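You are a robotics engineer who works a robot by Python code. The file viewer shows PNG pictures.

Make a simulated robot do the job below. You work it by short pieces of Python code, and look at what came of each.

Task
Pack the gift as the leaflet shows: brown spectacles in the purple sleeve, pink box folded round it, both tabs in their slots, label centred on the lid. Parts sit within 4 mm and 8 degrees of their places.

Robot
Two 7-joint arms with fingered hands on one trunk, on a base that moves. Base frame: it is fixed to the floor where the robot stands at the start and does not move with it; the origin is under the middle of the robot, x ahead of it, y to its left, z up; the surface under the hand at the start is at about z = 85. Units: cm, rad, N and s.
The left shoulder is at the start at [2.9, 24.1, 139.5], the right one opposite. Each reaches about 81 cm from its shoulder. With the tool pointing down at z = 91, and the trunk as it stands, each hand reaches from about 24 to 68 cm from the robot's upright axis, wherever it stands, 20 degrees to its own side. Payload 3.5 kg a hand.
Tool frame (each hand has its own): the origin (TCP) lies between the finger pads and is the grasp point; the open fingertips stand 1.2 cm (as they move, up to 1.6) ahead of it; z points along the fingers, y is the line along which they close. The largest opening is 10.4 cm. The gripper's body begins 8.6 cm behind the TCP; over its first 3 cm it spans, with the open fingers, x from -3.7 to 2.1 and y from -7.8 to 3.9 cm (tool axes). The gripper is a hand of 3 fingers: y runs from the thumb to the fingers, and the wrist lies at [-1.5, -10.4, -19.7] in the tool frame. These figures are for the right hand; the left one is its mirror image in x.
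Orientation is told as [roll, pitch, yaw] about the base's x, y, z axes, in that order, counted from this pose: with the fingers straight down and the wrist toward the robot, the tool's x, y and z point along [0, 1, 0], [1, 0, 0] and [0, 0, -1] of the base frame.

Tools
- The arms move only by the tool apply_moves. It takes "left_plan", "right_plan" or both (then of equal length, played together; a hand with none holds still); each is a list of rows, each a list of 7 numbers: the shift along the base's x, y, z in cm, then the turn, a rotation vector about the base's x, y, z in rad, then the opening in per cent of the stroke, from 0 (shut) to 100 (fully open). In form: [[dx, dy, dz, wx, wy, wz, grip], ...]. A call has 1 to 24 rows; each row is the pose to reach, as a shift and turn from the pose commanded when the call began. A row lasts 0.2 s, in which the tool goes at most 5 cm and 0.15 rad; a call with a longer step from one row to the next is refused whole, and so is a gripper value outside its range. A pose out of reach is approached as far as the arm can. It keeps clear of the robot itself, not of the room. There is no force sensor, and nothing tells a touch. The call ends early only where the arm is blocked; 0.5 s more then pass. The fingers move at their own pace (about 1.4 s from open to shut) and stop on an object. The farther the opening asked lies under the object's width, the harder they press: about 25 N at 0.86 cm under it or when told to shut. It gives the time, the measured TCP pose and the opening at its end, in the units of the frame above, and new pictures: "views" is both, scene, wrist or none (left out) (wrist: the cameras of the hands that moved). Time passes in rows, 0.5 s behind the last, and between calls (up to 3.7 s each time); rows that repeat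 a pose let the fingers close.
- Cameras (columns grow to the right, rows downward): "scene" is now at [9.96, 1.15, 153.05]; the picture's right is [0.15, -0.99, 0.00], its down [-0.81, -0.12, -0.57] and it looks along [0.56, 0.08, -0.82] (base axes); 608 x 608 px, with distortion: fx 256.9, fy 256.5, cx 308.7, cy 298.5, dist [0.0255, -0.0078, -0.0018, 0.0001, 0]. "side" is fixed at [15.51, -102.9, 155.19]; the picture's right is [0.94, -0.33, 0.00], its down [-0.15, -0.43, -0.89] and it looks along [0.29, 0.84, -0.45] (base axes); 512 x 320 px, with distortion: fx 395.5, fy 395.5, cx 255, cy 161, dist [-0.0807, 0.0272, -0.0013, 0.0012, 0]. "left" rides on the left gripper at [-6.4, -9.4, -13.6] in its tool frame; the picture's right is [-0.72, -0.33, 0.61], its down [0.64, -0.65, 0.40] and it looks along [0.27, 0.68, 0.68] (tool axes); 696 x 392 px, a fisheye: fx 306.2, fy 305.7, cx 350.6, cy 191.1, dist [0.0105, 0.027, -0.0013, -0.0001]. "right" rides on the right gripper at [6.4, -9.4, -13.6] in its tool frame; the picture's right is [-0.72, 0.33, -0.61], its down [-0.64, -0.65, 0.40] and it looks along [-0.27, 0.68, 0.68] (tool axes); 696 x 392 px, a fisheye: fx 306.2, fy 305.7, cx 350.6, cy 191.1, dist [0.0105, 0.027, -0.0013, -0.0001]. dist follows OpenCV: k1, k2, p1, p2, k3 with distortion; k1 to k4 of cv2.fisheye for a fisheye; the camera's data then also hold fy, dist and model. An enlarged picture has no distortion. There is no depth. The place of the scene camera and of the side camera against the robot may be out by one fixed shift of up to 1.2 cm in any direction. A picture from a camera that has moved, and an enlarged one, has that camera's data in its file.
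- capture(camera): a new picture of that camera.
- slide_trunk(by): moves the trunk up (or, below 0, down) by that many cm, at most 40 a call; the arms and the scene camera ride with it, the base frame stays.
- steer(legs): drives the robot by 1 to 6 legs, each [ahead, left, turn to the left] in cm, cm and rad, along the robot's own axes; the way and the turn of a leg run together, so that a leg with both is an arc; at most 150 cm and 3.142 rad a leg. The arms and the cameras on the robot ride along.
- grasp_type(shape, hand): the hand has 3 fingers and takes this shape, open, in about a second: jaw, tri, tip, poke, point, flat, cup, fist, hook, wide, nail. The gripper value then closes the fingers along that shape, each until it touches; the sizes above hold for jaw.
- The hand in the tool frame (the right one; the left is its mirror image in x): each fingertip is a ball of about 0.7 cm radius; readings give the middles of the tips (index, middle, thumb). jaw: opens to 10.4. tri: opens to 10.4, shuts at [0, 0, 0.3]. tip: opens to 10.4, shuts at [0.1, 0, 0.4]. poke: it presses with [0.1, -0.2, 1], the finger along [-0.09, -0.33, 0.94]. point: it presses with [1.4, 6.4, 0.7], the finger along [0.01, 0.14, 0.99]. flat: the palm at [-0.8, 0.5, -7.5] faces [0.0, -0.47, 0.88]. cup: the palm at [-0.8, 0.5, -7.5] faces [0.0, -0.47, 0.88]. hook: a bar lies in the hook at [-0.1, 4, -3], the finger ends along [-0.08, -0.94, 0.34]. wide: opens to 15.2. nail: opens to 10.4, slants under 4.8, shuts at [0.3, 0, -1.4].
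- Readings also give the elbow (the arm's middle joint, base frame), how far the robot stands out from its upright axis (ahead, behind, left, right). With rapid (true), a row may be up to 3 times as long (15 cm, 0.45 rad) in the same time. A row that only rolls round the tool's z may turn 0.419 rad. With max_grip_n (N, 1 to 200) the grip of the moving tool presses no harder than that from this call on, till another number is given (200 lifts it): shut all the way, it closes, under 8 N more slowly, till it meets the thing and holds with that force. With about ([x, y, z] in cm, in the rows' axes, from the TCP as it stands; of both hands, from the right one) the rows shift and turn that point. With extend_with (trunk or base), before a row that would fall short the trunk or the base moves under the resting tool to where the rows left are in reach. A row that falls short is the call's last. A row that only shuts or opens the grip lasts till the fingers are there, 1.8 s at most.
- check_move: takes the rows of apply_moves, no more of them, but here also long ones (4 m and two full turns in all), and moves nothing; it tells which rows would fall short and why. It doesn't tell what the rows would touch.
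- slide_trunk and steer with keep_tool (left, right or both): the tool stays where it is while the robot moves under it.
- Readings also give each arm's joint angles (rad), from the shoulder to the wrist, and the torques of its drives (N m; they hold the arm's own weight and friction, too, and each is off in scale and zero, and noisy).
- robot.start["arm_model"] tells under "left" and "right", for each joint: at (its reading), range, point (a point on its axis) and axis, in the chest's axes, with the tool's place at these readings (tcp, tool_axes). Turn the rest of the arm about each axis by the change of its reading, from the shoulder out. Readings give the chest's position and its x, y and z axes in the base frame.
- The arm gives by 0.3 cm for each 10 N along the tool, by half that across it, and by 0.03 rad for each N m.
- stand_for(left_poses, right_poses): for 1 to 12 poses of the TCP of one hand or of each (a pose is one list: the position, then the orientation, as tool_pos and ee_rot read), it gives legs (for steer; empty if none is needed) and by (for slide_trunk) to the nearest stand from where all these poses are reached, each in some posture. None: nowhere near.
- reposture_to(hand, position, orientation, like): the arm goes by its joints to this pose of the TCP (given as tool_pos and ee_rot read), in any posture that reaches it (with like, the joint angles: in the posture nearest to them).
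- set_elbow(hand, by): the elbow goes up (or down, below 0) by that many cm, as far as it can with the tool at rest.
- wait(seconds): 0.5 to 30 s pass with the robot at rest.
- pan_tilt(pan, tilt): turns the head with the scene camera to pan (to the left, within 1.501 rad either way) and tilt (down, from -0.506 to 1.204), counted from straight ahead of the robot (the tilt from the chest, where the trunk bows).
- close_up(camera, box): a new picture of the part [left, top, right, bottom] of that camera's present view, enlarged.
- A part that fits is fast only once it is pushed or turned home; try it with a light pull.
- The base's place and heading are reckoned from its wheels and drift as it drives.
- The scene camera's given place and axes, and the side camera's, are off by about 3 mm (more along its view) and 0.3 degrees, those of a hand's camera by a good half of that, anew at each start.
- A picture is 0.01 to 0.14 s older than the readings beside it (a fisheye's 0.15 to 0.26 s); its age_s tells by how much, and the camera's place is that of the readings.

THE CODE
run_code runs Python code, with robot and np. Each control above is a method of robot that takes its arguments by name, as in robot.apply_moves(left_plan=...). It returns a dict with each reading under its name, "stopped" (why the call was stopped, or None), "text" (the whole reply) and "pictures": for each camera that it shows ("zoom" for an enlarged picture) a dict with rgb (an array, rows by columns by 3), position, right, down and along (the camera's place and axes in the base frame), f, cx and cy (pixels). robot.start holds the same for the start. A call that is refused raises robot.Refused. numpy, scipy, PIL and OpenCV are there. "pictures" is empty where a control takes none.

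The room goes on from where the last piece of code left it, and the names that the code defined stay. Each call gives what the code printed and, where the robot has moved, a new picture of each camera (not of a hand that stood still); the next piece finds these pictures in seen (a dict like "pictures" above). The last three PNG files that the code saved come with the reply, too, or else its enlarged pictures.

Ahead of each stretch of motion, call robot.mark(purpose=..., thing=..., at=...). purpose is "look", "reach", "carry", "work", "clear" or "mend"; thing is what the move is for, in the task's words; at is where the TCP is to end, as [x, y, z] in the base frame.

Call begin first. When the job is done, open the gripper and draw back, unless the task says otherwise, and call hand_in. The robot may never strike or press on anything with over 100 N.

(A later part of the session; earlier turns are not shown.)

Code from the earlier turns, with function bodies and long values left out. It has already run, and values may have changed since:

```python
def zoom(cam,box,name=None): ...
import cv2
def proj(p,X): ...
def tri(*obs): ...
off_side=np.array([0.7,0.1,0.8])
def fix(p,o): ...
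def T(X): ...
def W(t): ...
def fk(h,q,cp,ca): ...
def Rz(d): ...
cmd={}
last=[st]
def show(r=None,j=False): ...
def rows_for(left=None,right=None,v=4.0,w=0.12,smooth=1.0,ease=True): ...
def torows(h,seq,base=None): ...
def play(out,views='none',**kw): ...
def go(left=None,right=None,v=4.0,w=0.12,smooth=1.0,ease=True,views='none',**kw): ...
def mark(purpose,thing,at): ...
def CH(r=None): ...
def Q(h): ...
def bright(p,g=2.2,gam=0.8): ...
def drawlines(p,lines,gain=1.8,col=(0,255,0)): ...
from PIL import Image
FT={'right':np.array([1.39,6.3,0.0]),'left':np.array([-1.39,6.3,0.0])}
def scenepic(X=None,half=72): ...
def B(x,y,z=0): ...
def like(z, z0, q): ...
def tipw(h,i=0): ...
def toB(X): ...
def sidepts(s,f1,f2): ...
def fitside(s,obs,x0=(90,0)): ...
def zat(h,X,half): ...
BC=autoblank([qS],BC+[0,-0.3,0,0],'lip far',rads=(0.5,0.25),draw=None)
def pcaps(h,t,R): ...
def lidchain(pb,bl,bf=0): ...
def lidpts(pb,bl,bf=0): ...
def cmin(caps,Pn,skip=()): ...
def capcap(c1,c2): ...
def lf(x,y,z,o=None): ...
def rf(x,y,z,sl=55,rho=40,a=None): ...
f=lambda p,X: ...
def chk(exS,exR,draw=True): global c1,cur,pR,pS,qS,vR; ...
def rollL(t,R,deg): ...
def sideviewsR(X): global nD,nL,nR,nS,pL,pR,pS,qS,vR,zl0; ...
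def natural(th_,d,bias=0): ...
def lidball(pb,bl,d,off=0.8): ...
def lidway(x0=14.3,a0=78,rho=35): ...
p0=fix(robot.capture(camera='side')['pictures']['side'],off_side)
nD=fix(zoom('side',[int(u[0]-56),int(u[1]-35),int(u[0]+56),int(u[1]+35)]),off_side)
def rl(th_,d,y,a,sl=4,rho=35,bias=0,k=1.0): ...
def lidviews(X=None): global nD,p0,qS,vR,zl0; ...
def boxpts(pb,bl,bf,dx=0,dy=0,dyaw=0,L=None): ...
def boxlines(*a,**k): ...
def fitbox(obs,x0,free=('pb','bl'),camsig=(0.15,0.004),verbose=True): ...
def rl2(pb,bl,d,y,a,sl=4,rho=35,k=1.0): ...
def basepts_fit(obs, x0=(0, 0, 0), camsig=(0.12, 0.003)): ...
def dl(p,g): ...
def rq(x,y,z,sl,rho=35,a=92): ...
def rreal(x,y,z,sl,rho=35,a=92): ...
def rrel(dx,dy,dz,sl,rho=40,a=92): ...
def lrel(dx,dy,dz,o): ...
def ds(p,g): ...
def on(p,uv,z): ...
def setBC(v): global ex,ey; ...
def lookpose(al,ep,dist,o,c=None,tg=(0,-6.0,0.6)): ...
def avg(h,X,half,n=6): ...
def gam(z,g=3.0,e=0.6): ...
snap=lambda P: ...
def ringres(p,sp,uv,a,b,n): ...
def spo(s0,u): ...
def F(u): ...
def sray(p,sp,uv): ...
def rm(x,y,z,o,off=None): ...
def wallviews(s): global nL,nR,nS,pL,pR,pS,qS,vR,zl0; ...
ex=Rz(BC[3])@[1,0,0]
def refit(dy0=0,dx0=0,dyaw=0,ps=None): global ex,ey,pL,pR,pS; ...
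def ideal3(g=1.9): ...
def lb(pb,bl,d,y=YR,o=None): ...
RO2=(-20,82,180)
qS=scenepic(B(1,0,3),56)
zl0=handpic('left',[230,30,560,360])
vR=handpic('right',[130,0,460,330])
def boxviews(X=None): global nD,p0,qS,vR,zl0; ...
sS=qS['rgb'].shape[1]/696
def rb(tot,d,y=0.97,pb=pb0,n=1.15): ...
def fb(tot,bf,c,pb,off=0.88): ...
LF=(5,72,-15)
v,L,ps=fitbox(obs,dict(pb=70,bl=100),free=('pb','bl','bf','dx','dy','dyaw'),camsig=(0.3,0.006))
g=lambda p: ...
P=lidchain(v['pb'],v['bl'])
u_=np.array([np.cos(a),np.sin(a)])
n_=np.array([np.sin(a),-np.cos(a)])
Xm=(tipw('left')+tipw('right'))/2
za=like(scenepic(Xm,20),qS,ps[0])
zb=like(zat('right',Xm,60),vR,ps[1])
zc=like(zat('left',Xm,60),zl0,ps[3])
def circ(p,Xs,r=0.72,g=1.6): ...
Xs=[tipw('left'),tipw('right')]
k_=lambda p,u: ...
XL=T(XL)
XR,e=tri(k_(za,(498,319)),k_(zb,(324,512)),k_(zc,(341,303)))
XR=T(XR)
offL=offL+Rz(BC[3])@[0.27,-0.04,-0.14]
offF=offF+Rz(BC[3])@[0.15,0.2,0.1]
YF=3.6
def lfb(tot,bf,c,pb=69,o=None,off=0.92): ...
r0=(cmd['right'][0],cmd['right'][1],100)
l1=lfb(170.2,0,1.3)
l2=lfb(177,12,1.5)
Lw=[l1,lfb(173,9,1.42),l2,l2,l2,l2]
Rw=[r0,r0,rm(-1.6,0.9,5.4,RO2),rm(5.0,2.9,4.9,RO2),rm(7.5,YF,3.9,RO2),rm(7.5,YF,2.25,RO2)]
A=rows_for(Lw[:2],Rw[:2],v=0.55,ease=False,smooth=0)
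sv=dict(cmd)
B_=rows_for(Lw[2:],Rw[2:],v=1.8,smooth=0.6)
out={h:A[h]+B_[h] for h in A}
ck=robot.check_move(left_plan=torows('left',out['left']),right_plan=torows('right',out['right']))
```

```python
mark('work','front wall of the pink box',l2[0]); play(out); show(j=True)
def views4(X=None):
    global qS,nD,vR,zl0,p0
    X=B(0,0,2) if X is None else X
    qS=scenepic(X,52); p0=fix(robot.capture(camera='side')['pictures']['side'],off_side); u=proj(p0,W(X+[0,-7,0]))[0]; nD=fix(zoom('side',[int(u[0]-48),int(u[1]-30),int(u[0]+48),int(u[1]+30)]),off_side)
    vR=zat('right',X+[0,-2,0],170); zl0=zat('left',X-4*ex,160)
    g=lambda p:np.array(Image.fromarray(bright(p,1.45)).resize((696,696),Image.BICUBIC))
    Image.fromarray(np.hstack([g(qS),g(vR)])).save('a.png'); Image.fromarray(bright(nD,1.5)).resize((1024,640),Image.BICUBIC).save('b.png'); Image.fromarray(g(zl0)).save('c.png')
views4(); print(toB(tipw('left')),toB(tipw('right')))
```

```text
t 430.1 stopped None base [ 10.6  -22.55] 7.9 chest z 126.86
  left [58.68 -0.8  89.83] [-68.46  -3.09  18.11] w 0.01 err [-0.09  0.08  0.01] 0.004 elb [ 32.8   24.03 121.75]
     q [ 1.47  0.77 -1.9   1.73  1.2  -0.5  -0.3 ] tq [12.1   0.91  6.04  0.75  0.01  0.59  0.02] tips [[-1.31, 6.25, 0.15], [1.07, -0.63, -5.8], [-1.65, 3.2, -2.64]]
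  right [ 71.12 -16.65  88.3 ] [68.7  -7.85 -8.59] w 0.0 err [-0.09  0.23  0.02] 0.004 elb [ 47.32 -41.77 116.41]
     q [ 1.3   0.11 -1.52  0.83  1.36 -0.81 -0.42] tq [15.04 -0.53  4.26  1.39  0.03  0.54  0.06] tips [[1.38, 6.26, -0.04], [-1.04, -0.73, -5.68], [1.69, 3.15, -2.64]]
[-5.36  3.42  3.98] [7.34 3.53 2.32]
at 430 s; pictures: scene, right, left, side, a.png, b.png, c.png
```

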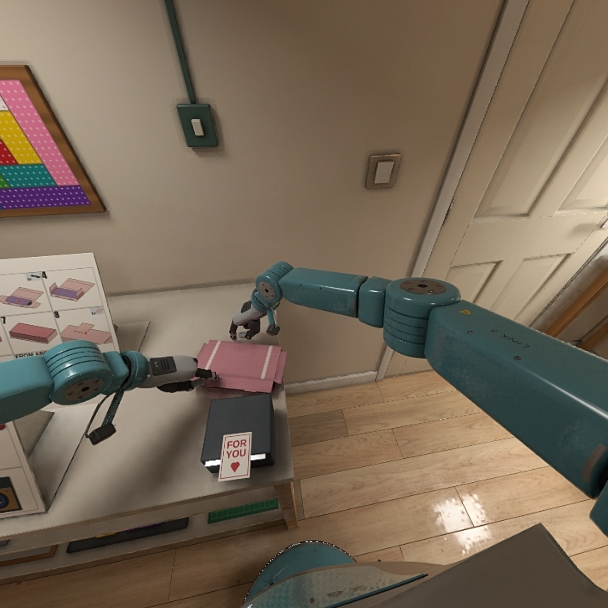

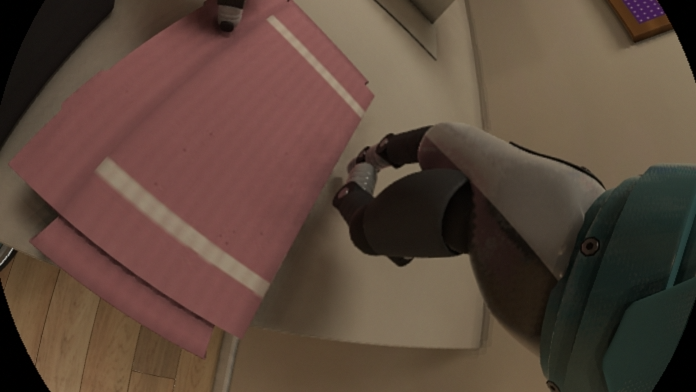

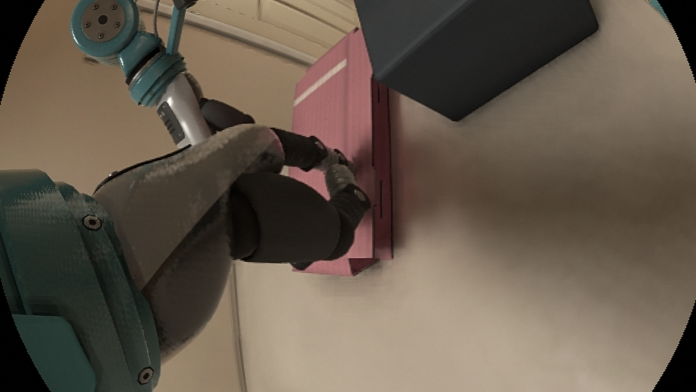

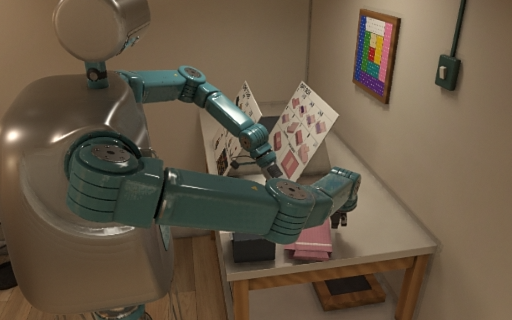

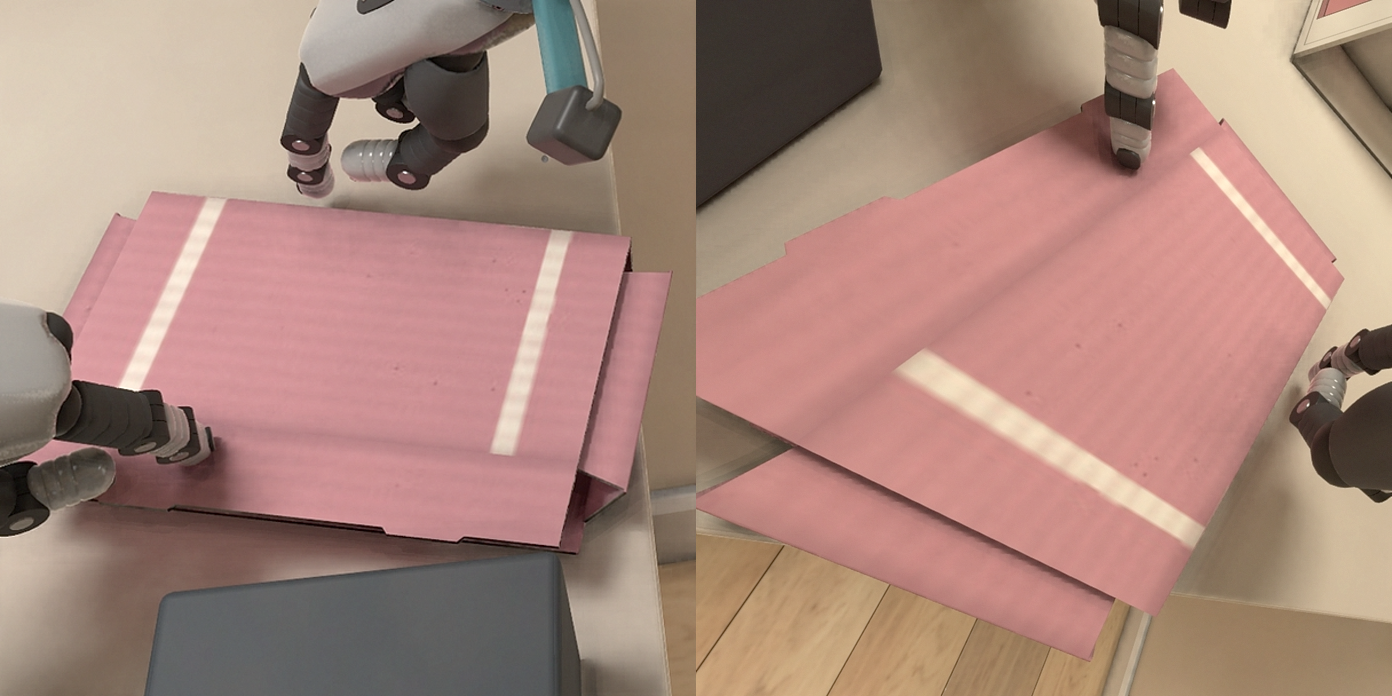

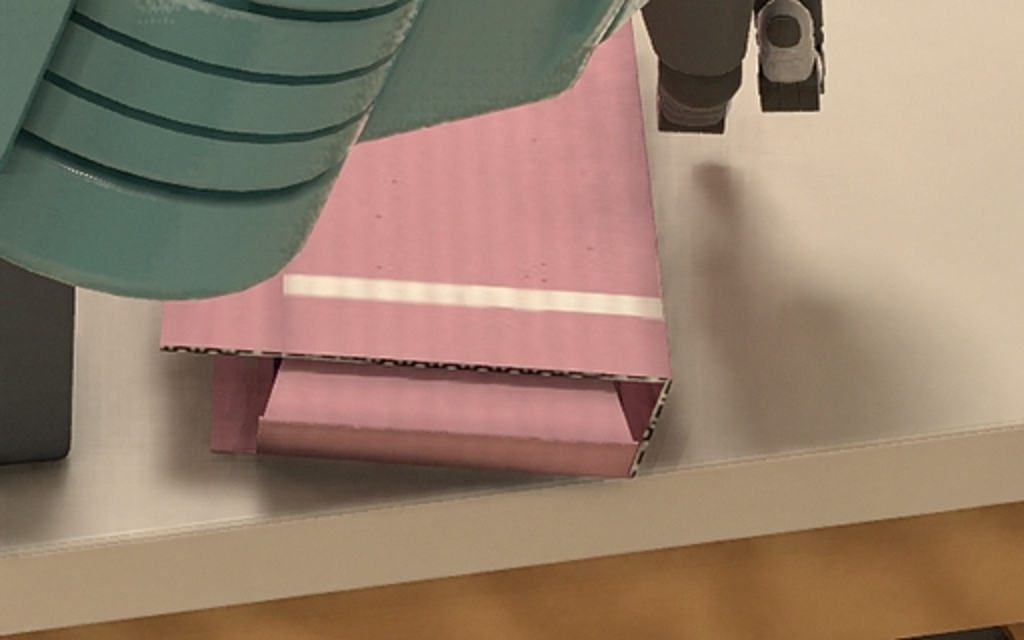

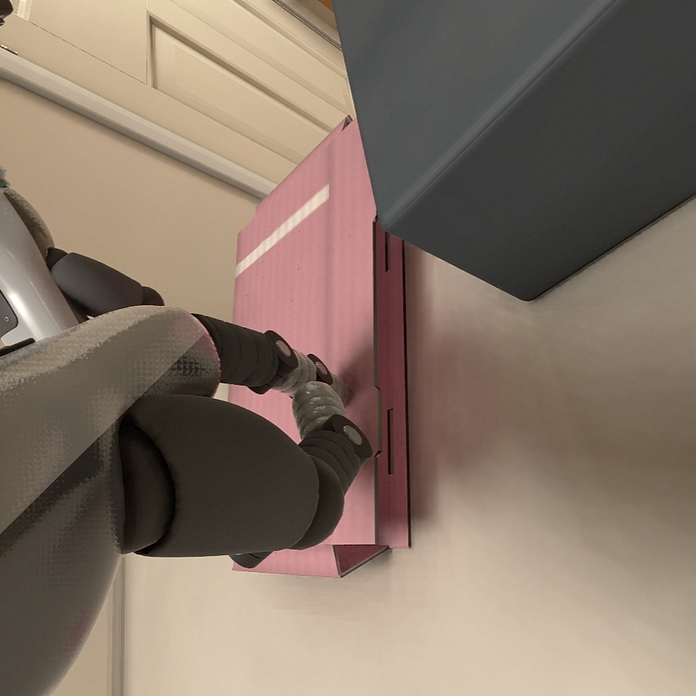

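```python
sR=vR['rgb'].shape[1]/696; sL=zl0['rgb'].shape[1]/696; sD=nD['rgb'].shape[1]/1024
obs=[(qS,{'lL':(152,191),'lR':(630,237),'eR':(560,545),'lipR':(579,553)},sS),(vR,{'lR':(462,615),'lL':(648,271),'eL':(476,68)},sR),(nD,{'bR':(633,477),'lR':(670,379),'eR':(160,349),'lipR':(211,452)},sD),(zl0,{'eL':(377,545),'lipL':(410,547)},sL)]
v,L,ps=fitbox(obs,dict(pb=70,bl=108),free=('pb','bl','bf','dx','dy','dyaw'),camsig=(0.3,0.006))
Image.fromarray(np.hstack([g(ps[0]),g(ps[1])])).save('a.png'); Image.fromarray(drawlines(ps[2],boxlines(**v),1.4)).resize((1024,640),Image.BICUBIC).save('b.png')
setBC(v); P=lidchain(v['pb'],v['bl'],v['bf']); print(P); print(toB(tipw('left')),toB(tipw('right')))
aR=fitside(-1,[(ps[0],{'1f':(626,492),'1b':(671,271)},sS),(ps[2],{'1f':(259,417),'1b':(638,443),'2f':(283,357)},sD)],(45,120))
print({k:toB(x).round(2) for k,x in sidepts(-1,*aR).items()})
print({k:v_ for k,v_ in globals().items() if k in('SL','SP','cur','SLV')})
```

```text
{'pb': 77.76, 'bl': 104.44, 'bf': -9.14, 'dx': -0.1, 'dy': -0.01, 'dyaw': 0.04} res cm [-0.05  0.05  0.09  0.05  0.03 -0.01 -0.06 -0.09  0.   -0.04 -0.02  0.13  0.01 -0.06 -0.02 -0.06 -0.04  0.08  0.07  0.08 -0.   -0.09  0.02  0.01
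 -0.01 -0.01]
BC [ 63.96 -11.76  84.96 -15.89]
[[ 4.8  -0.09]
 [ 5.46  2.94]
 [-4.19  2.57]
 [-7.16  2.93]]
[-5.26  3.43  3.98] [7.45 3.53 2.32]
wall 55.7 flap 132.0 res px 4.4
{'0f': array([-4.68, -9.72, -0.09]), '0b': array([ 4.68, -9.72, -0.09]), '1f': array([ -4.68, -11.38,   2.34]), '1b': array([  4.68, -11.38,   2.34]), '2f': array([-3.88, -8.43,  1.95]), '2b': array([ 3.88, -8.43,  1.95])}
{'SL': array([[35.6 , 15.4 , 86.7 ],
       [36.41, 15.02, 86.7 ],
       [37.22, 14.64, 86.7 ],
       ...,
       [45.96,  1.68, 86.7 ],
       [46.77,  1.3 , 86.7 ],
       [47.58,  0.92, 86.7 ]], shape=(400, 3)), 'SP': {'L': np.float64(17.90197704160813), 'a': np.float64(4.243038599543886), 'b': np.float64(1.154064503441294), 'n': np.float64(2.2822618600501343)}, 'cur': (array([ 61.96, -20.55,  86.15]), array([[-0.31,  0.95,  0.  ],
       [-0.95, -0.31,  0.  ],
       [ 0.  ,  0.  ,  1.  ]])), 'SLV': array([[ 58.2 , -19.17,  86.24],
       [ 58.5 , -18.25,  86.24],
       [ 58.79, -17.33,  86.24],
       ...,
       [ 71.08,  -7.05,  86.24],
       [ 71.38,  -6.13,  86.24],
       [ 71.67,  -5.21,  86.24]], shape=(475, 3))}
at 430 s; pictures: a.png, b.png
```

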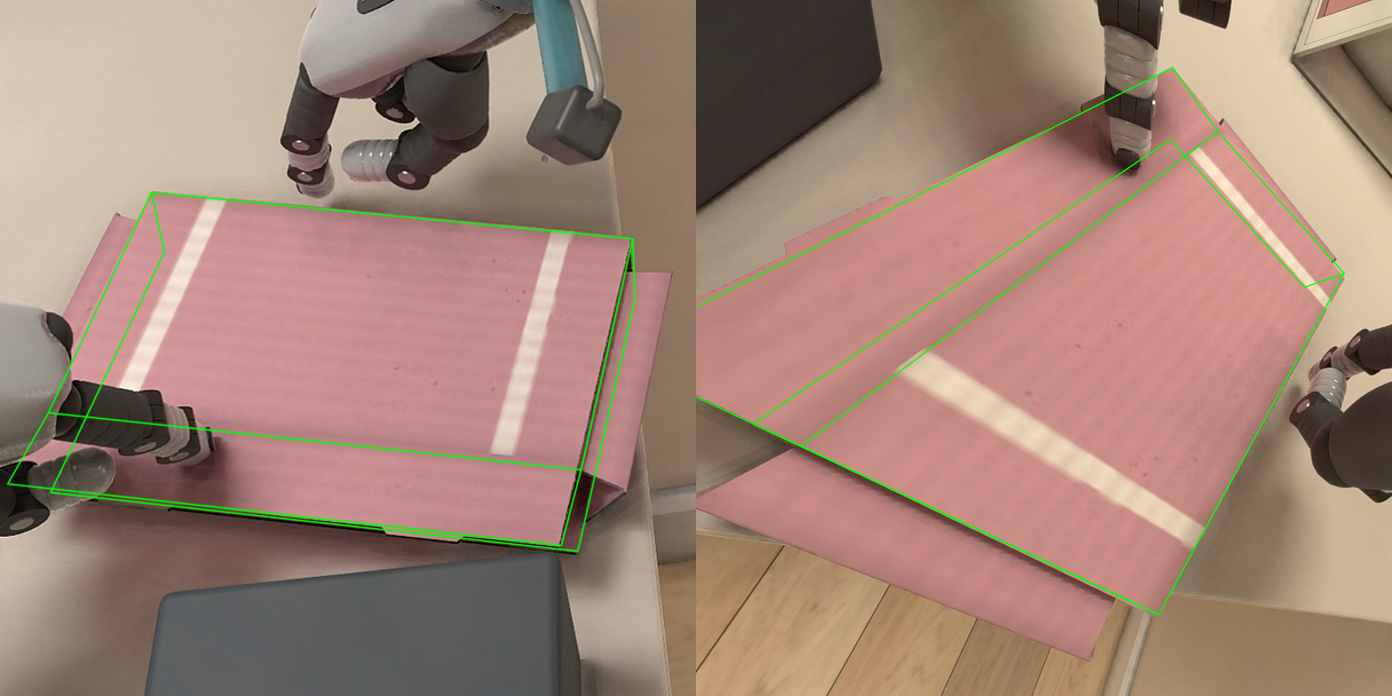

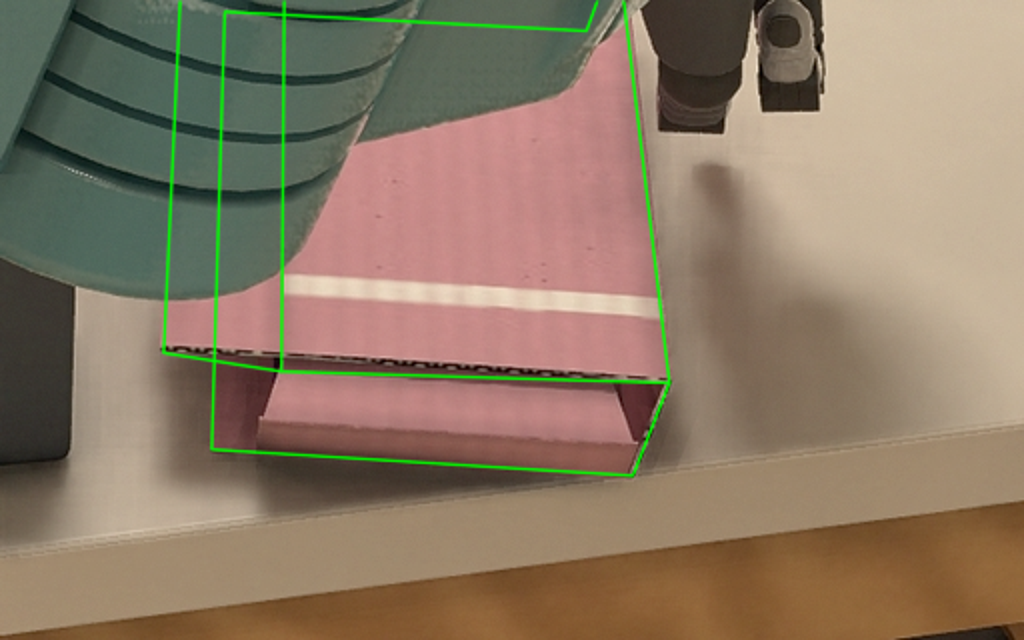

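```python
obs[2]=(nD,{'bR':(633,477),'lR':(670,379),'eR':(160,349),'lipR':(211,452),'fR':(281,355)},sD)
v,L,ps=fitbox(obs,dict(pb=75,bl=105),free=('pb','bl','bf','dx','dy','dyaw'),camsig=(0.3,0.006))
setBC(v); P=lidchain(v['pb'],v['bl'],v['bf']); print(P)
v2,L2,ps2=fitbox(obs,dict(pb=75,bl=105),free=('pb','bl','bf','dx','dy','dyaw','hb','ll','hf','xb','hw'),camsig=(0.3,0.006))
aR=fitside(-1,[(ps[0],{'1f':(626,492),'1b':(671,271)},sS),(ps[2],{'1f':(259,417),'1b':(638,443),'2b':(617,392)},sD),(ps[1],{'1b':(395,659)},sR)],(45,120))
print({k:toB(x).round(2) for k,x in sidepts(-1,*aR).items()})
u=proj(p0,W(B(0,-10,2)))[0]; Z=[zoom('side',[int(u[0]-40),int(u[1]-25),int(u[0]+40),int(u[1]+25)]) for _ in range(5)]
im=np.mean([z['rgb'].astype(float) for z in Z],0); Image.fromarray(np.clip(255*(im/255*1.6)**0.8,0,255).astype(np.uint8)).resize((1280,800),Image.BICUBIC).save('a.png')
zz=zat('right',B(3,-10,2.5),70); Image.fromarray(bright(zz,1.8)).save('b.png')
```

```text
{'pb': 77.56, 'bl': 101.68, 'bf': 3.25, 'dx': 0.0, 'dy': 0.01, 'dyaw': 0.01} res cm [-0.05  0.05  0.09  0.04  0.03  0.   -0.06 -0.09  0.01 -0.04 -0.02  0.14 -0.   -0.07 -0.03 -0.06 -0.03  0.08  0.05  0.07 -0.01 -0.09  0.01 -0.
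  0.02  0.01 -0.02 -0.01]
BC [ 63.96 -11.75  84.96 -15.88]
[[ 4.8  -0.09]
 [ 5.47  2.94]
 [-4.18  3.07]
 [-7.18  2.94]]
{'pb': 79.83, 'bl': 100.79, 'bf': 1.39, 'dx': 0.15, 'dy': 0.06, 'dyaw': -0.09, 'hb': 3.39, 'll': 9.64, 'hf': 2.99, 'xb': 4.85, 'hw': 9.73} res cm [-0.04  0.02  0.06 -0.    0.03  0.01 -0.04 -0.03 -0.01 -0.03  0.03  0.09 -0.02 -0.03 -0.    0.05 -0.04 -0.05  0.06  0.04 -0.01 -0.04  0.   -0.
 -0.01  0.01  0.01 -0.01]
wall 54.3 flap 139.9 res px 9.9
{'0f': array([-4.68, -9.72, -0.09]), '0b': array([ 4.68, -9.72, -0.09]), '1f': array([ -4.68, -11.44,   2.3 ]), '1b': array([  4.68, -11.44,   2.3 ]), '2f': array([-3.88, -8.55,  1.57]), '2b': array([ 3.88, -8.55,  1.57])}
at 430 s; pictures: a.png, b.png
```

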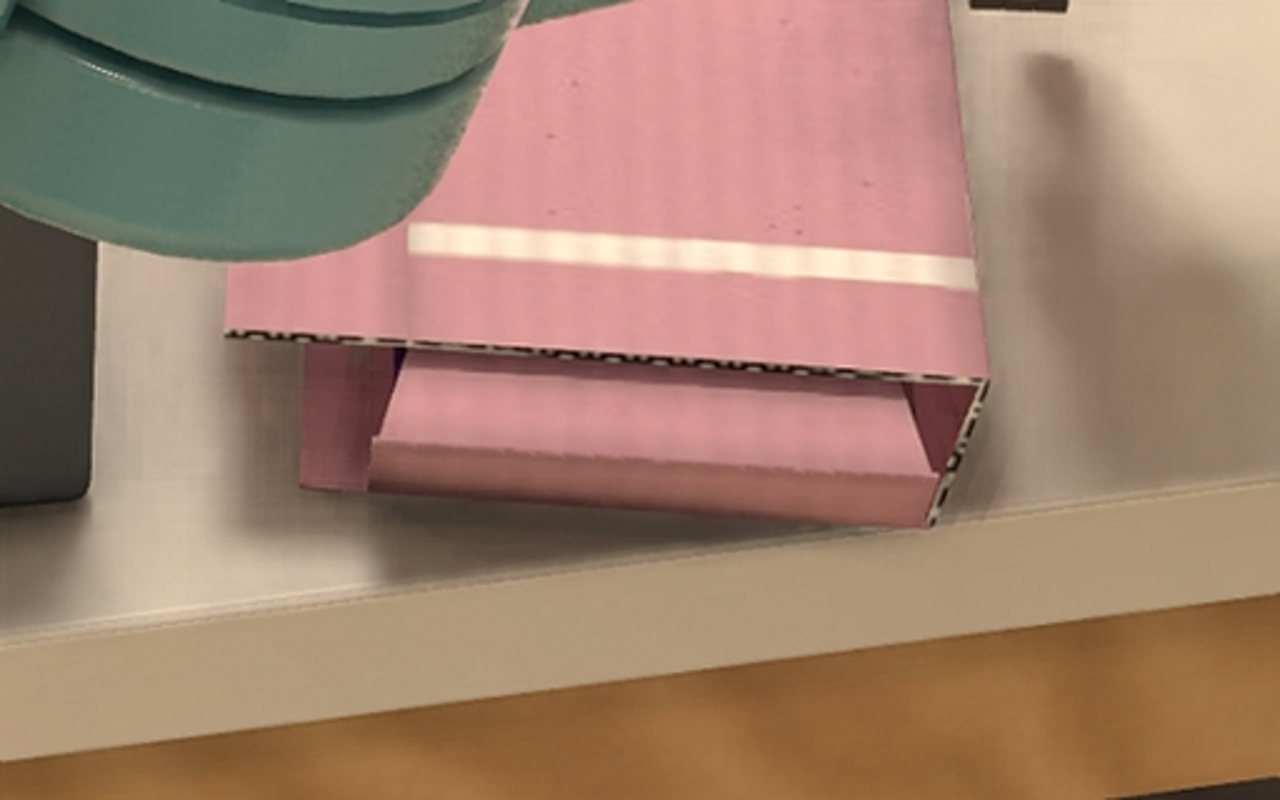

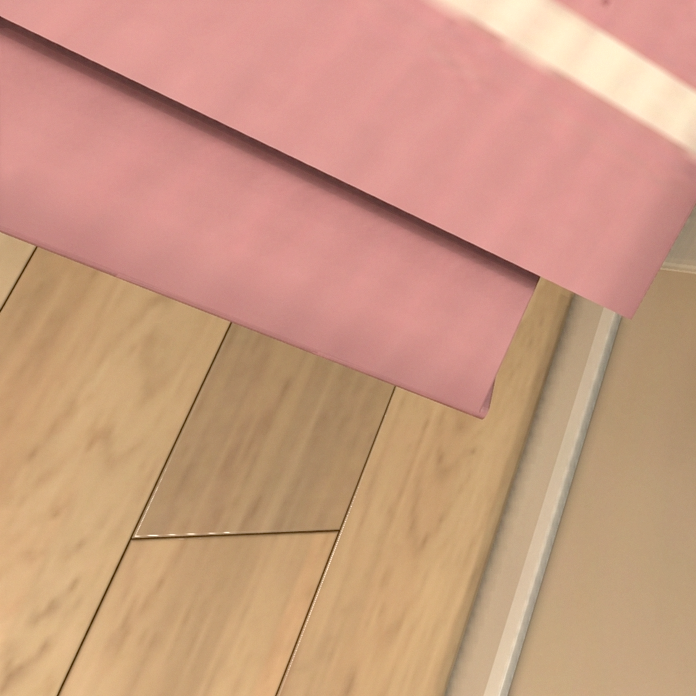

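```python
CR=np.array([-4.18,3.1])
def lw(bf,c=None,cr=None,off=0.86):
    c=1.05+0.78*np.radians(bf) if c is None else c; a=np.radians(bf); x,z=(CR if cr is None else cr)+c*np.array([-np.cos(a),-np.sin(a)])+off*np.array([-np.sin(a),np.cos(a)]); print(bf,round(x,2),round(z,2)); return lf(x,YF,z,LF)
l0=(cmd['left'][0],cmd['left'][1],100); rB=rm(6.5,YF,2.3,RO2)
Lw=[l0,lw(12),lw(24),lw(36),lw(48)]; Rw=[rB]*5
mark('work','front wall of the pink box',Lw[-1][0]); go(left=Lw,right=Rw,v=0.35,smooth=0.5)
views4(); print(toB(tipw('left')),toB(tipw('right')))
```

```text
12 -5.55 3.69
24 -5.79 3.33
36 -5.93 2.89
48 -5.96 2.41
t 432.7 stopped None base [ 10.6  -22.55] 7.9 chest z 126.81
  left [58.06 -0.7  88.95] [-68.29  -1.66  18.16] w 9.62 err [-0.02 -0.01  0.7 ] 0.025 elb [ 32.52  24.5  120.88]
  right [ 69.98 -16.57  88.33] [68.53 -7.73 -8.82] w 0.0 err [-0.16  0.01 -0.  ] 0.007 elb [ 47.69 -42.92 116.51]
[-5.81  3.27  3.4 ] [6.35 3.3  2.36]
at 433 s; pictures: scene, right, left, side, a.png, b.png, c.png
```

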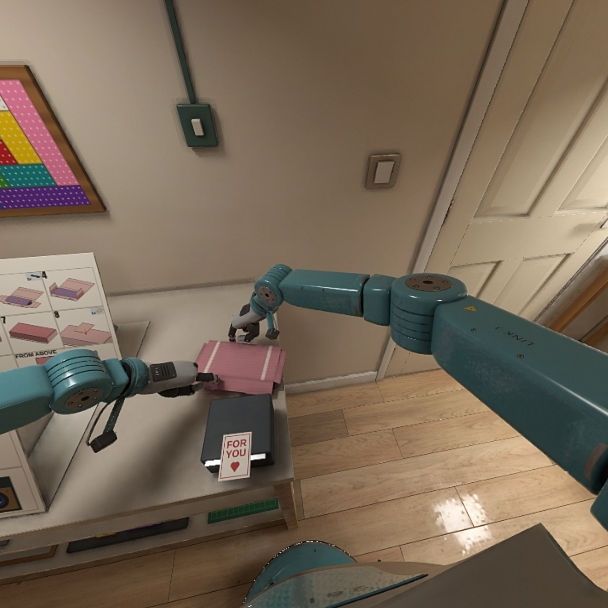

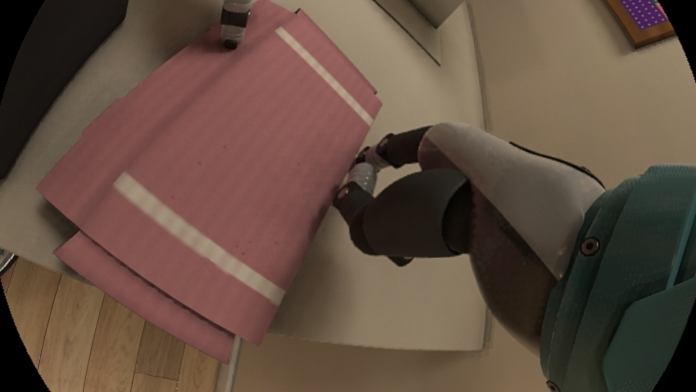

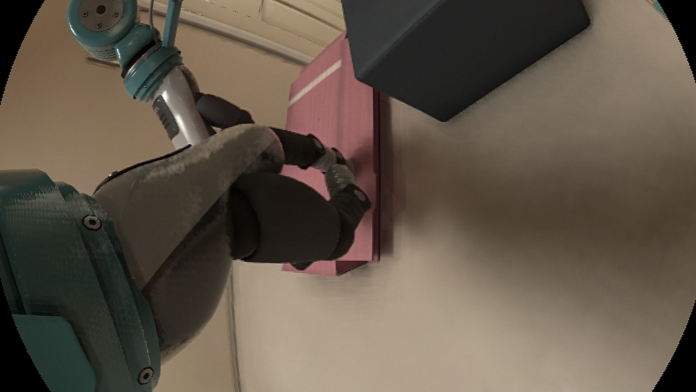

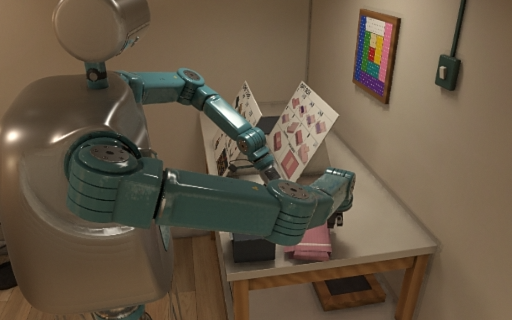

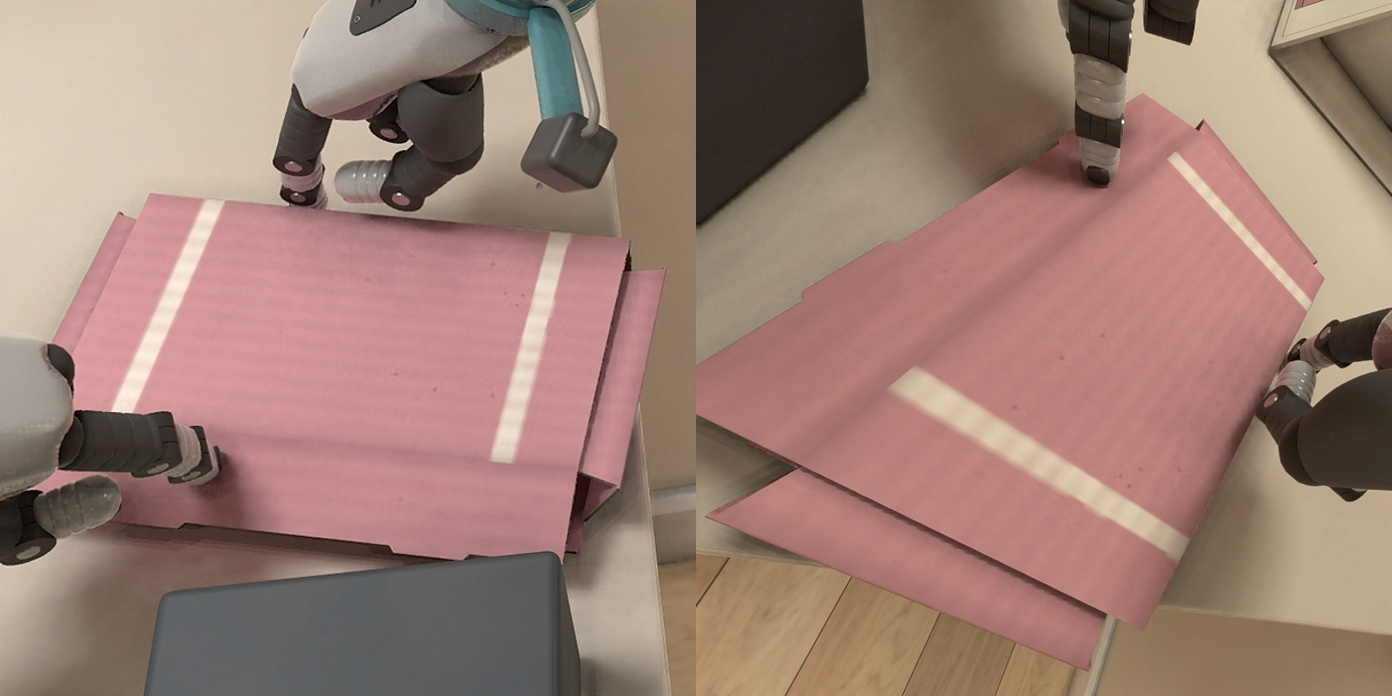

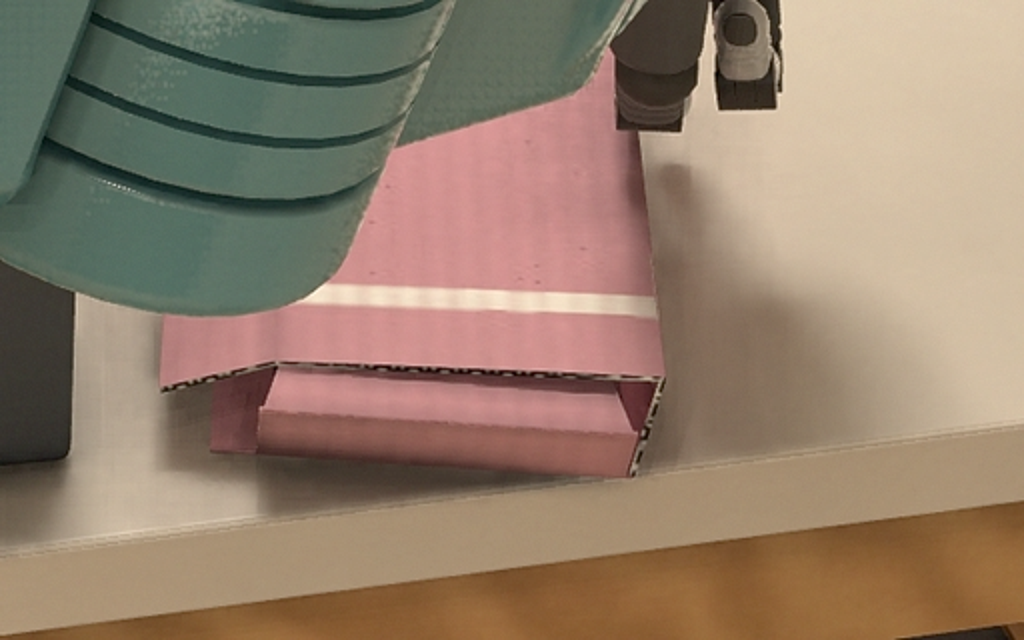

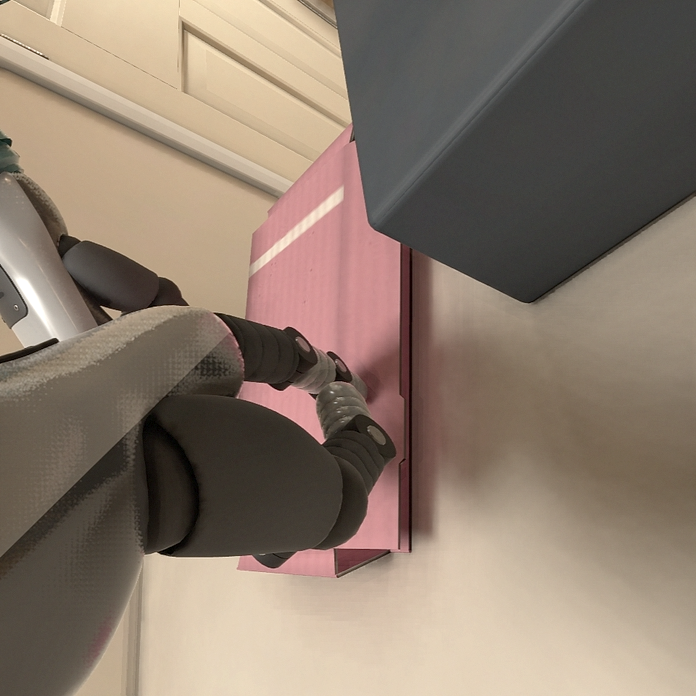

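```python
obs=[(qS,{'lL':(149,193),'lR':(629,239),'fR':(578,476)},sS),(vR,{'lR':(447,630),'lL':(628,274),'eL':(446,93)},sR),(nD,{'bR':(633,477),'lR':(663,376),'eR':(161,388),'lipR':(211,452),'fR':(277,364)},sD),(zl0,{'eL':(399,551),'lipL':(411,552)},sL)]
v,L,ps=fitbox(obs,dict(pb=80,bl=102,bf=18),free=('pb','bl','bf','dx','dy','dyaw'),camsig=(0.3,0.006))
P=lidchain(v['pb'],v['bl'],v['bf']); print(P)
v2,L2,ps2=fitbox(obs,dict(pb=80,bl=102,bf=18),free=('pb','bl','bf','dx','dy','dyaw','hb'),camsig=(0.3,0.006))
aR=fitside(-1,[(ps[0],{'1f':(617,485),'1b':(666,268)},sS),(ps[2],{'1f':(259,407),'1b':(638,432)},sD),(ps[1],{'1b':(393,669),'1f':(10,516)},sR)],(60,120))
show(j=True)
u=proj(p0,W(B(0,-10,2)))[0]; Z=[zoom('side',[int(u[0]-40),int(u[1]-25),int(u[0]+40),int(u[1]+25)]) for _ in range(5)]
im=np.mean([z['rgb'].astype(float) for z in Z],0); Image.fromarray(np.clip(255*(im/255*1.6)**0.8,0,255).astype(np.uint8)).resize((1280,800),Image.BICUBIC).save('a.png')
z1=scenepic(B(-4,-10,2),14); z2=zat('right',B(-4,-10,2.5),50); z3=zat('left',B(-4,10,2),40); z4=zat('right',tipw('left'),40)
gg=lambda p,k=1.7:np.array(Image.fromarray(bright(p,k)).resize((696,696),Image.BICUBIC))
Image.fromarray(np.hstack([gg(z1),gg(z2)])).save('b.png'); Image.fromarray(np.hstack([gg(z3),gg(z4)])).save('c.png')
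```

```text
{'pb': 80.84, 'bl': 101.14, 'bf': 16.96, 'dx': 0.0, 'dy': -0.02, 'dyaw': -0.11} res cm [-0.04  0.03  0.06  0.09 -0.01 -0.12 -0.   -0.01 -0.05  0.06  0.03 -0.04 -0.   -0.08 -0.    0.1   0.02  0.05  0.03 -0.13 -0.04  0.07  0.03  0.
 -0.03  0.  ]
[[ 4.8  -0.09]
 [ 5.29  2.97]
 [-4.35  2.64]
 [-7.19  1.66]]
{'pb': 82.0, 'bl': 101.3, 'bf': 15.68, 'dx': 0.11, 'dy': 0.02, 'dyaw': -0.25, 'hb': 3.44} res cm [-0.04  0.01  0.05  0.04  0.   -0.06 -0.02 -0.01  0.01  0.02  0.01 -0.01 -0.02  0.04  0.01 -0.05  0.02  0.02  0.03 -0.06 -0.04  0.05 -0.01  0.
  0.01  0.  ]
wall 59.3 flap 120.0 res px 4.9
t 432.7 stopped None base [ 10.6  -22.55] 7.9 chest z 126.81
  left [58.06 -0.7  88.95] [-68.29  -1.66  18.16] w 9.62 err [-0.02 -0.01  0.7 ] 0.025 elb [ 32.52  24.5  120.88]
     q [ 1.44  0.78 -1.89  1.74  1.16 -0.46 -0.28] tq [ 7.27  0.7   2.13  0.62  0.04 -0.72 -0.19] tips [[-1.28, 6.33, 0.01], [1.07, -0.63, -5.8], [-1.65, 3.2, -2.64]]
  right [ 69.98 -16.57  88.33] [68.53 -7.73 -8.82] w 0.0 err [-0.16  0.01 -0.  ] 0.007 elb [ 47.69 -42.92 116.51]
     q [ 1.32  0.15 -1.58  0.92  1.35 -0.8  -0.33] tq [15.06 -0.7   4.66  0.98  0.06  0.46  0.03] tips [[1.38, 6.26, -0.04], [-1.04, -0.73, -5.68], [1.69, 3.15, -2.64]]
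at 433 s; pictures: a.png, b.png, c.png
```

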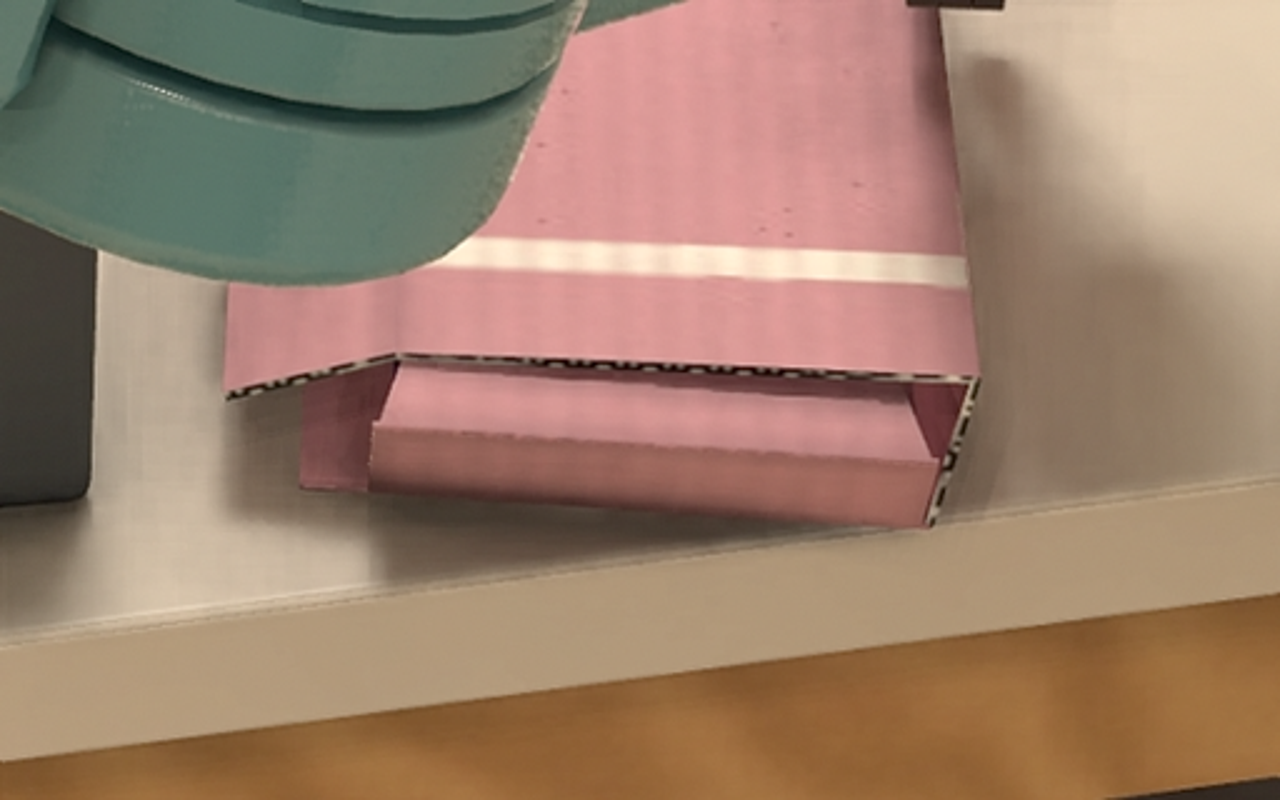

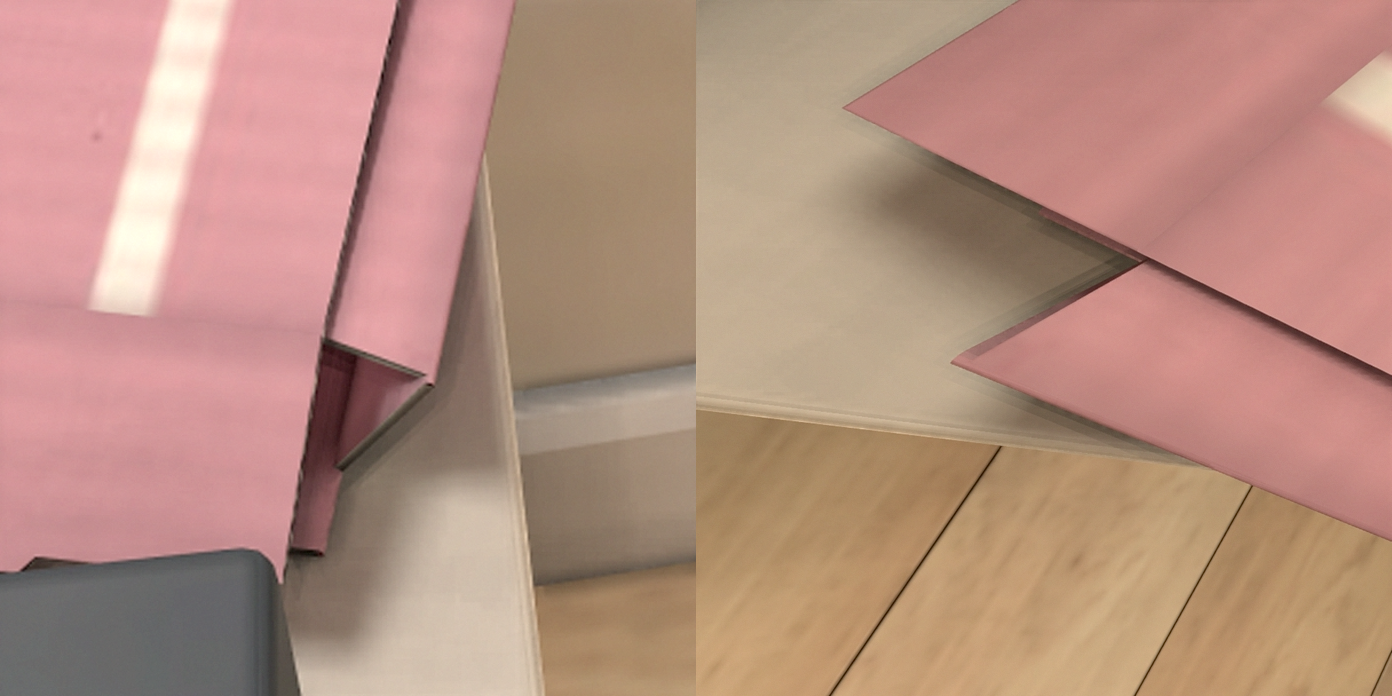

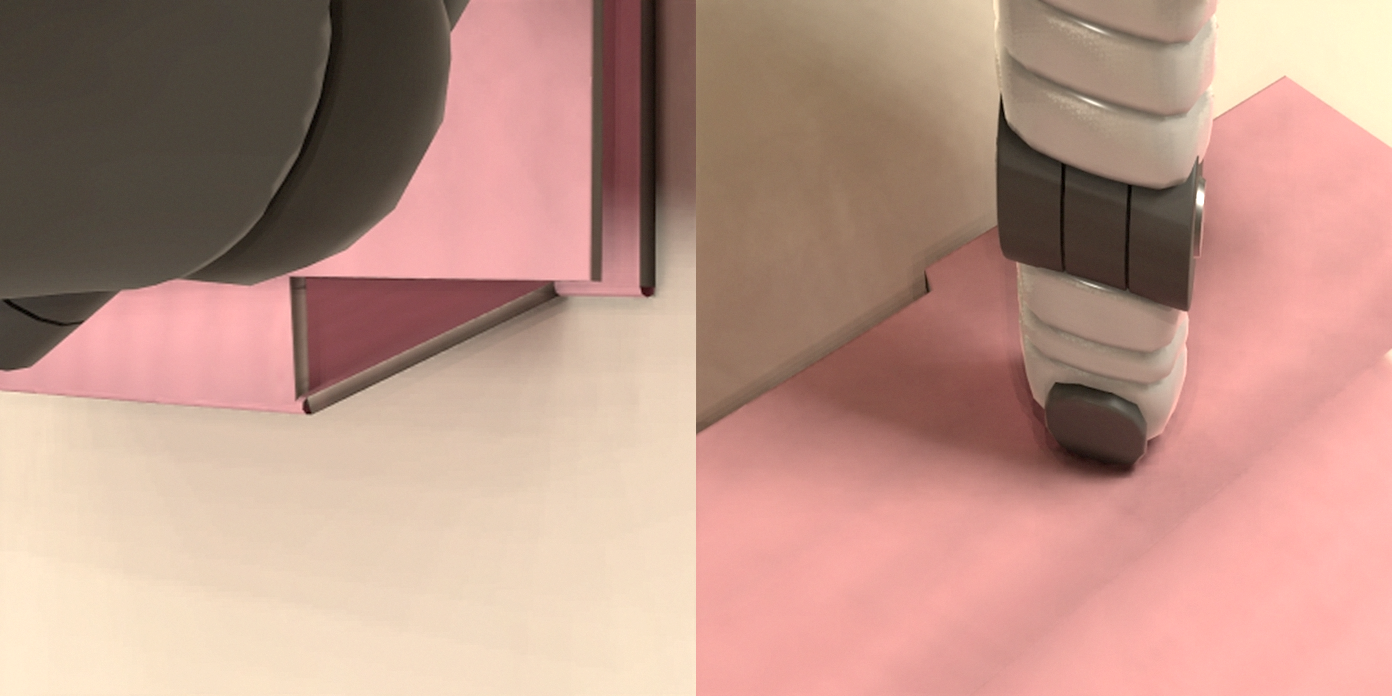

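```python
def Jac(h,X):
    cp_,ca_=CH(); q=Q(h); t0,R0_,_,_=fk(h,q,cp_,ca_); loc=R0_.T@(X-t0); J=[]
    for i in range(7):
        dq=q.copy(); dq[i]+=1e-4; t1,R1,_,_=fk(h,dq,cp_,ca_); J.append((t1+R1@loc-X)/1e-4/100)
    return np.array(J)
tq0={'left':np.array([12.1,0.91,6.2,0.8,-0.02,0.63,0.04]),'right':np.array([15.05,-0.6,4.5,1.15,0.05,0.5,0.04])}
def force(h):
    d=np.array(last[0][h+'_joint torques'])-tq0[h]; w=1/np.array([.4,.4,.3,.25,.08,.08,.05])
    F=np.linalg.lstsq(Jac(h,tipw(h))*w[:,None],d*w,rcond=None)[0]; return (Rz(-BC[3])@F).round(1)
print(force('left'),force('right'))
Lw=[lf(-5.92,YF,2.0,LF),lf(-5.72,YF,1.76,LF)]; Rw=[rm(6.25,YF,2.3,RO2),rm(6.0,YF,2.3,RO2)]
mark('work','front wall of the pink box',Lw[-1][0]); go(left=Lw,right=Rw,v=0.06,smooth=1)
views4(); print(toB(tipw('left')),toB(tipw('right')),force('left'),force('right'))
```

```text
[-1.2 -1.2 -8.6] [-0.1 -0.3  0.3]
t 436.2 stopped None base [ 10.6  -22.55] 7.9 chest z 126.82
  left [58.08 -0.8  87.73] [-68.69  -2.46  18.11] w 0.0 err [-0.23 -0.05  0.13] 0.013 elb [ 32.92  24.1  120.51]
  right [ 69.6  -16.33  88.49] [68.47 -7.79 -8.82] w 9.59 err [-0.06  0.11  0.16] 0.008 elb [ 47.75 -43.21 116.71]
[-6.4   3.39  1.88] [6.05 3.47 2.54] [ 2.6  0.6 -4.6] [-1.4 -0.8  0.7]
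at 436 s; pictures: scene, right, left, side, a.png, b.png, c.png
```

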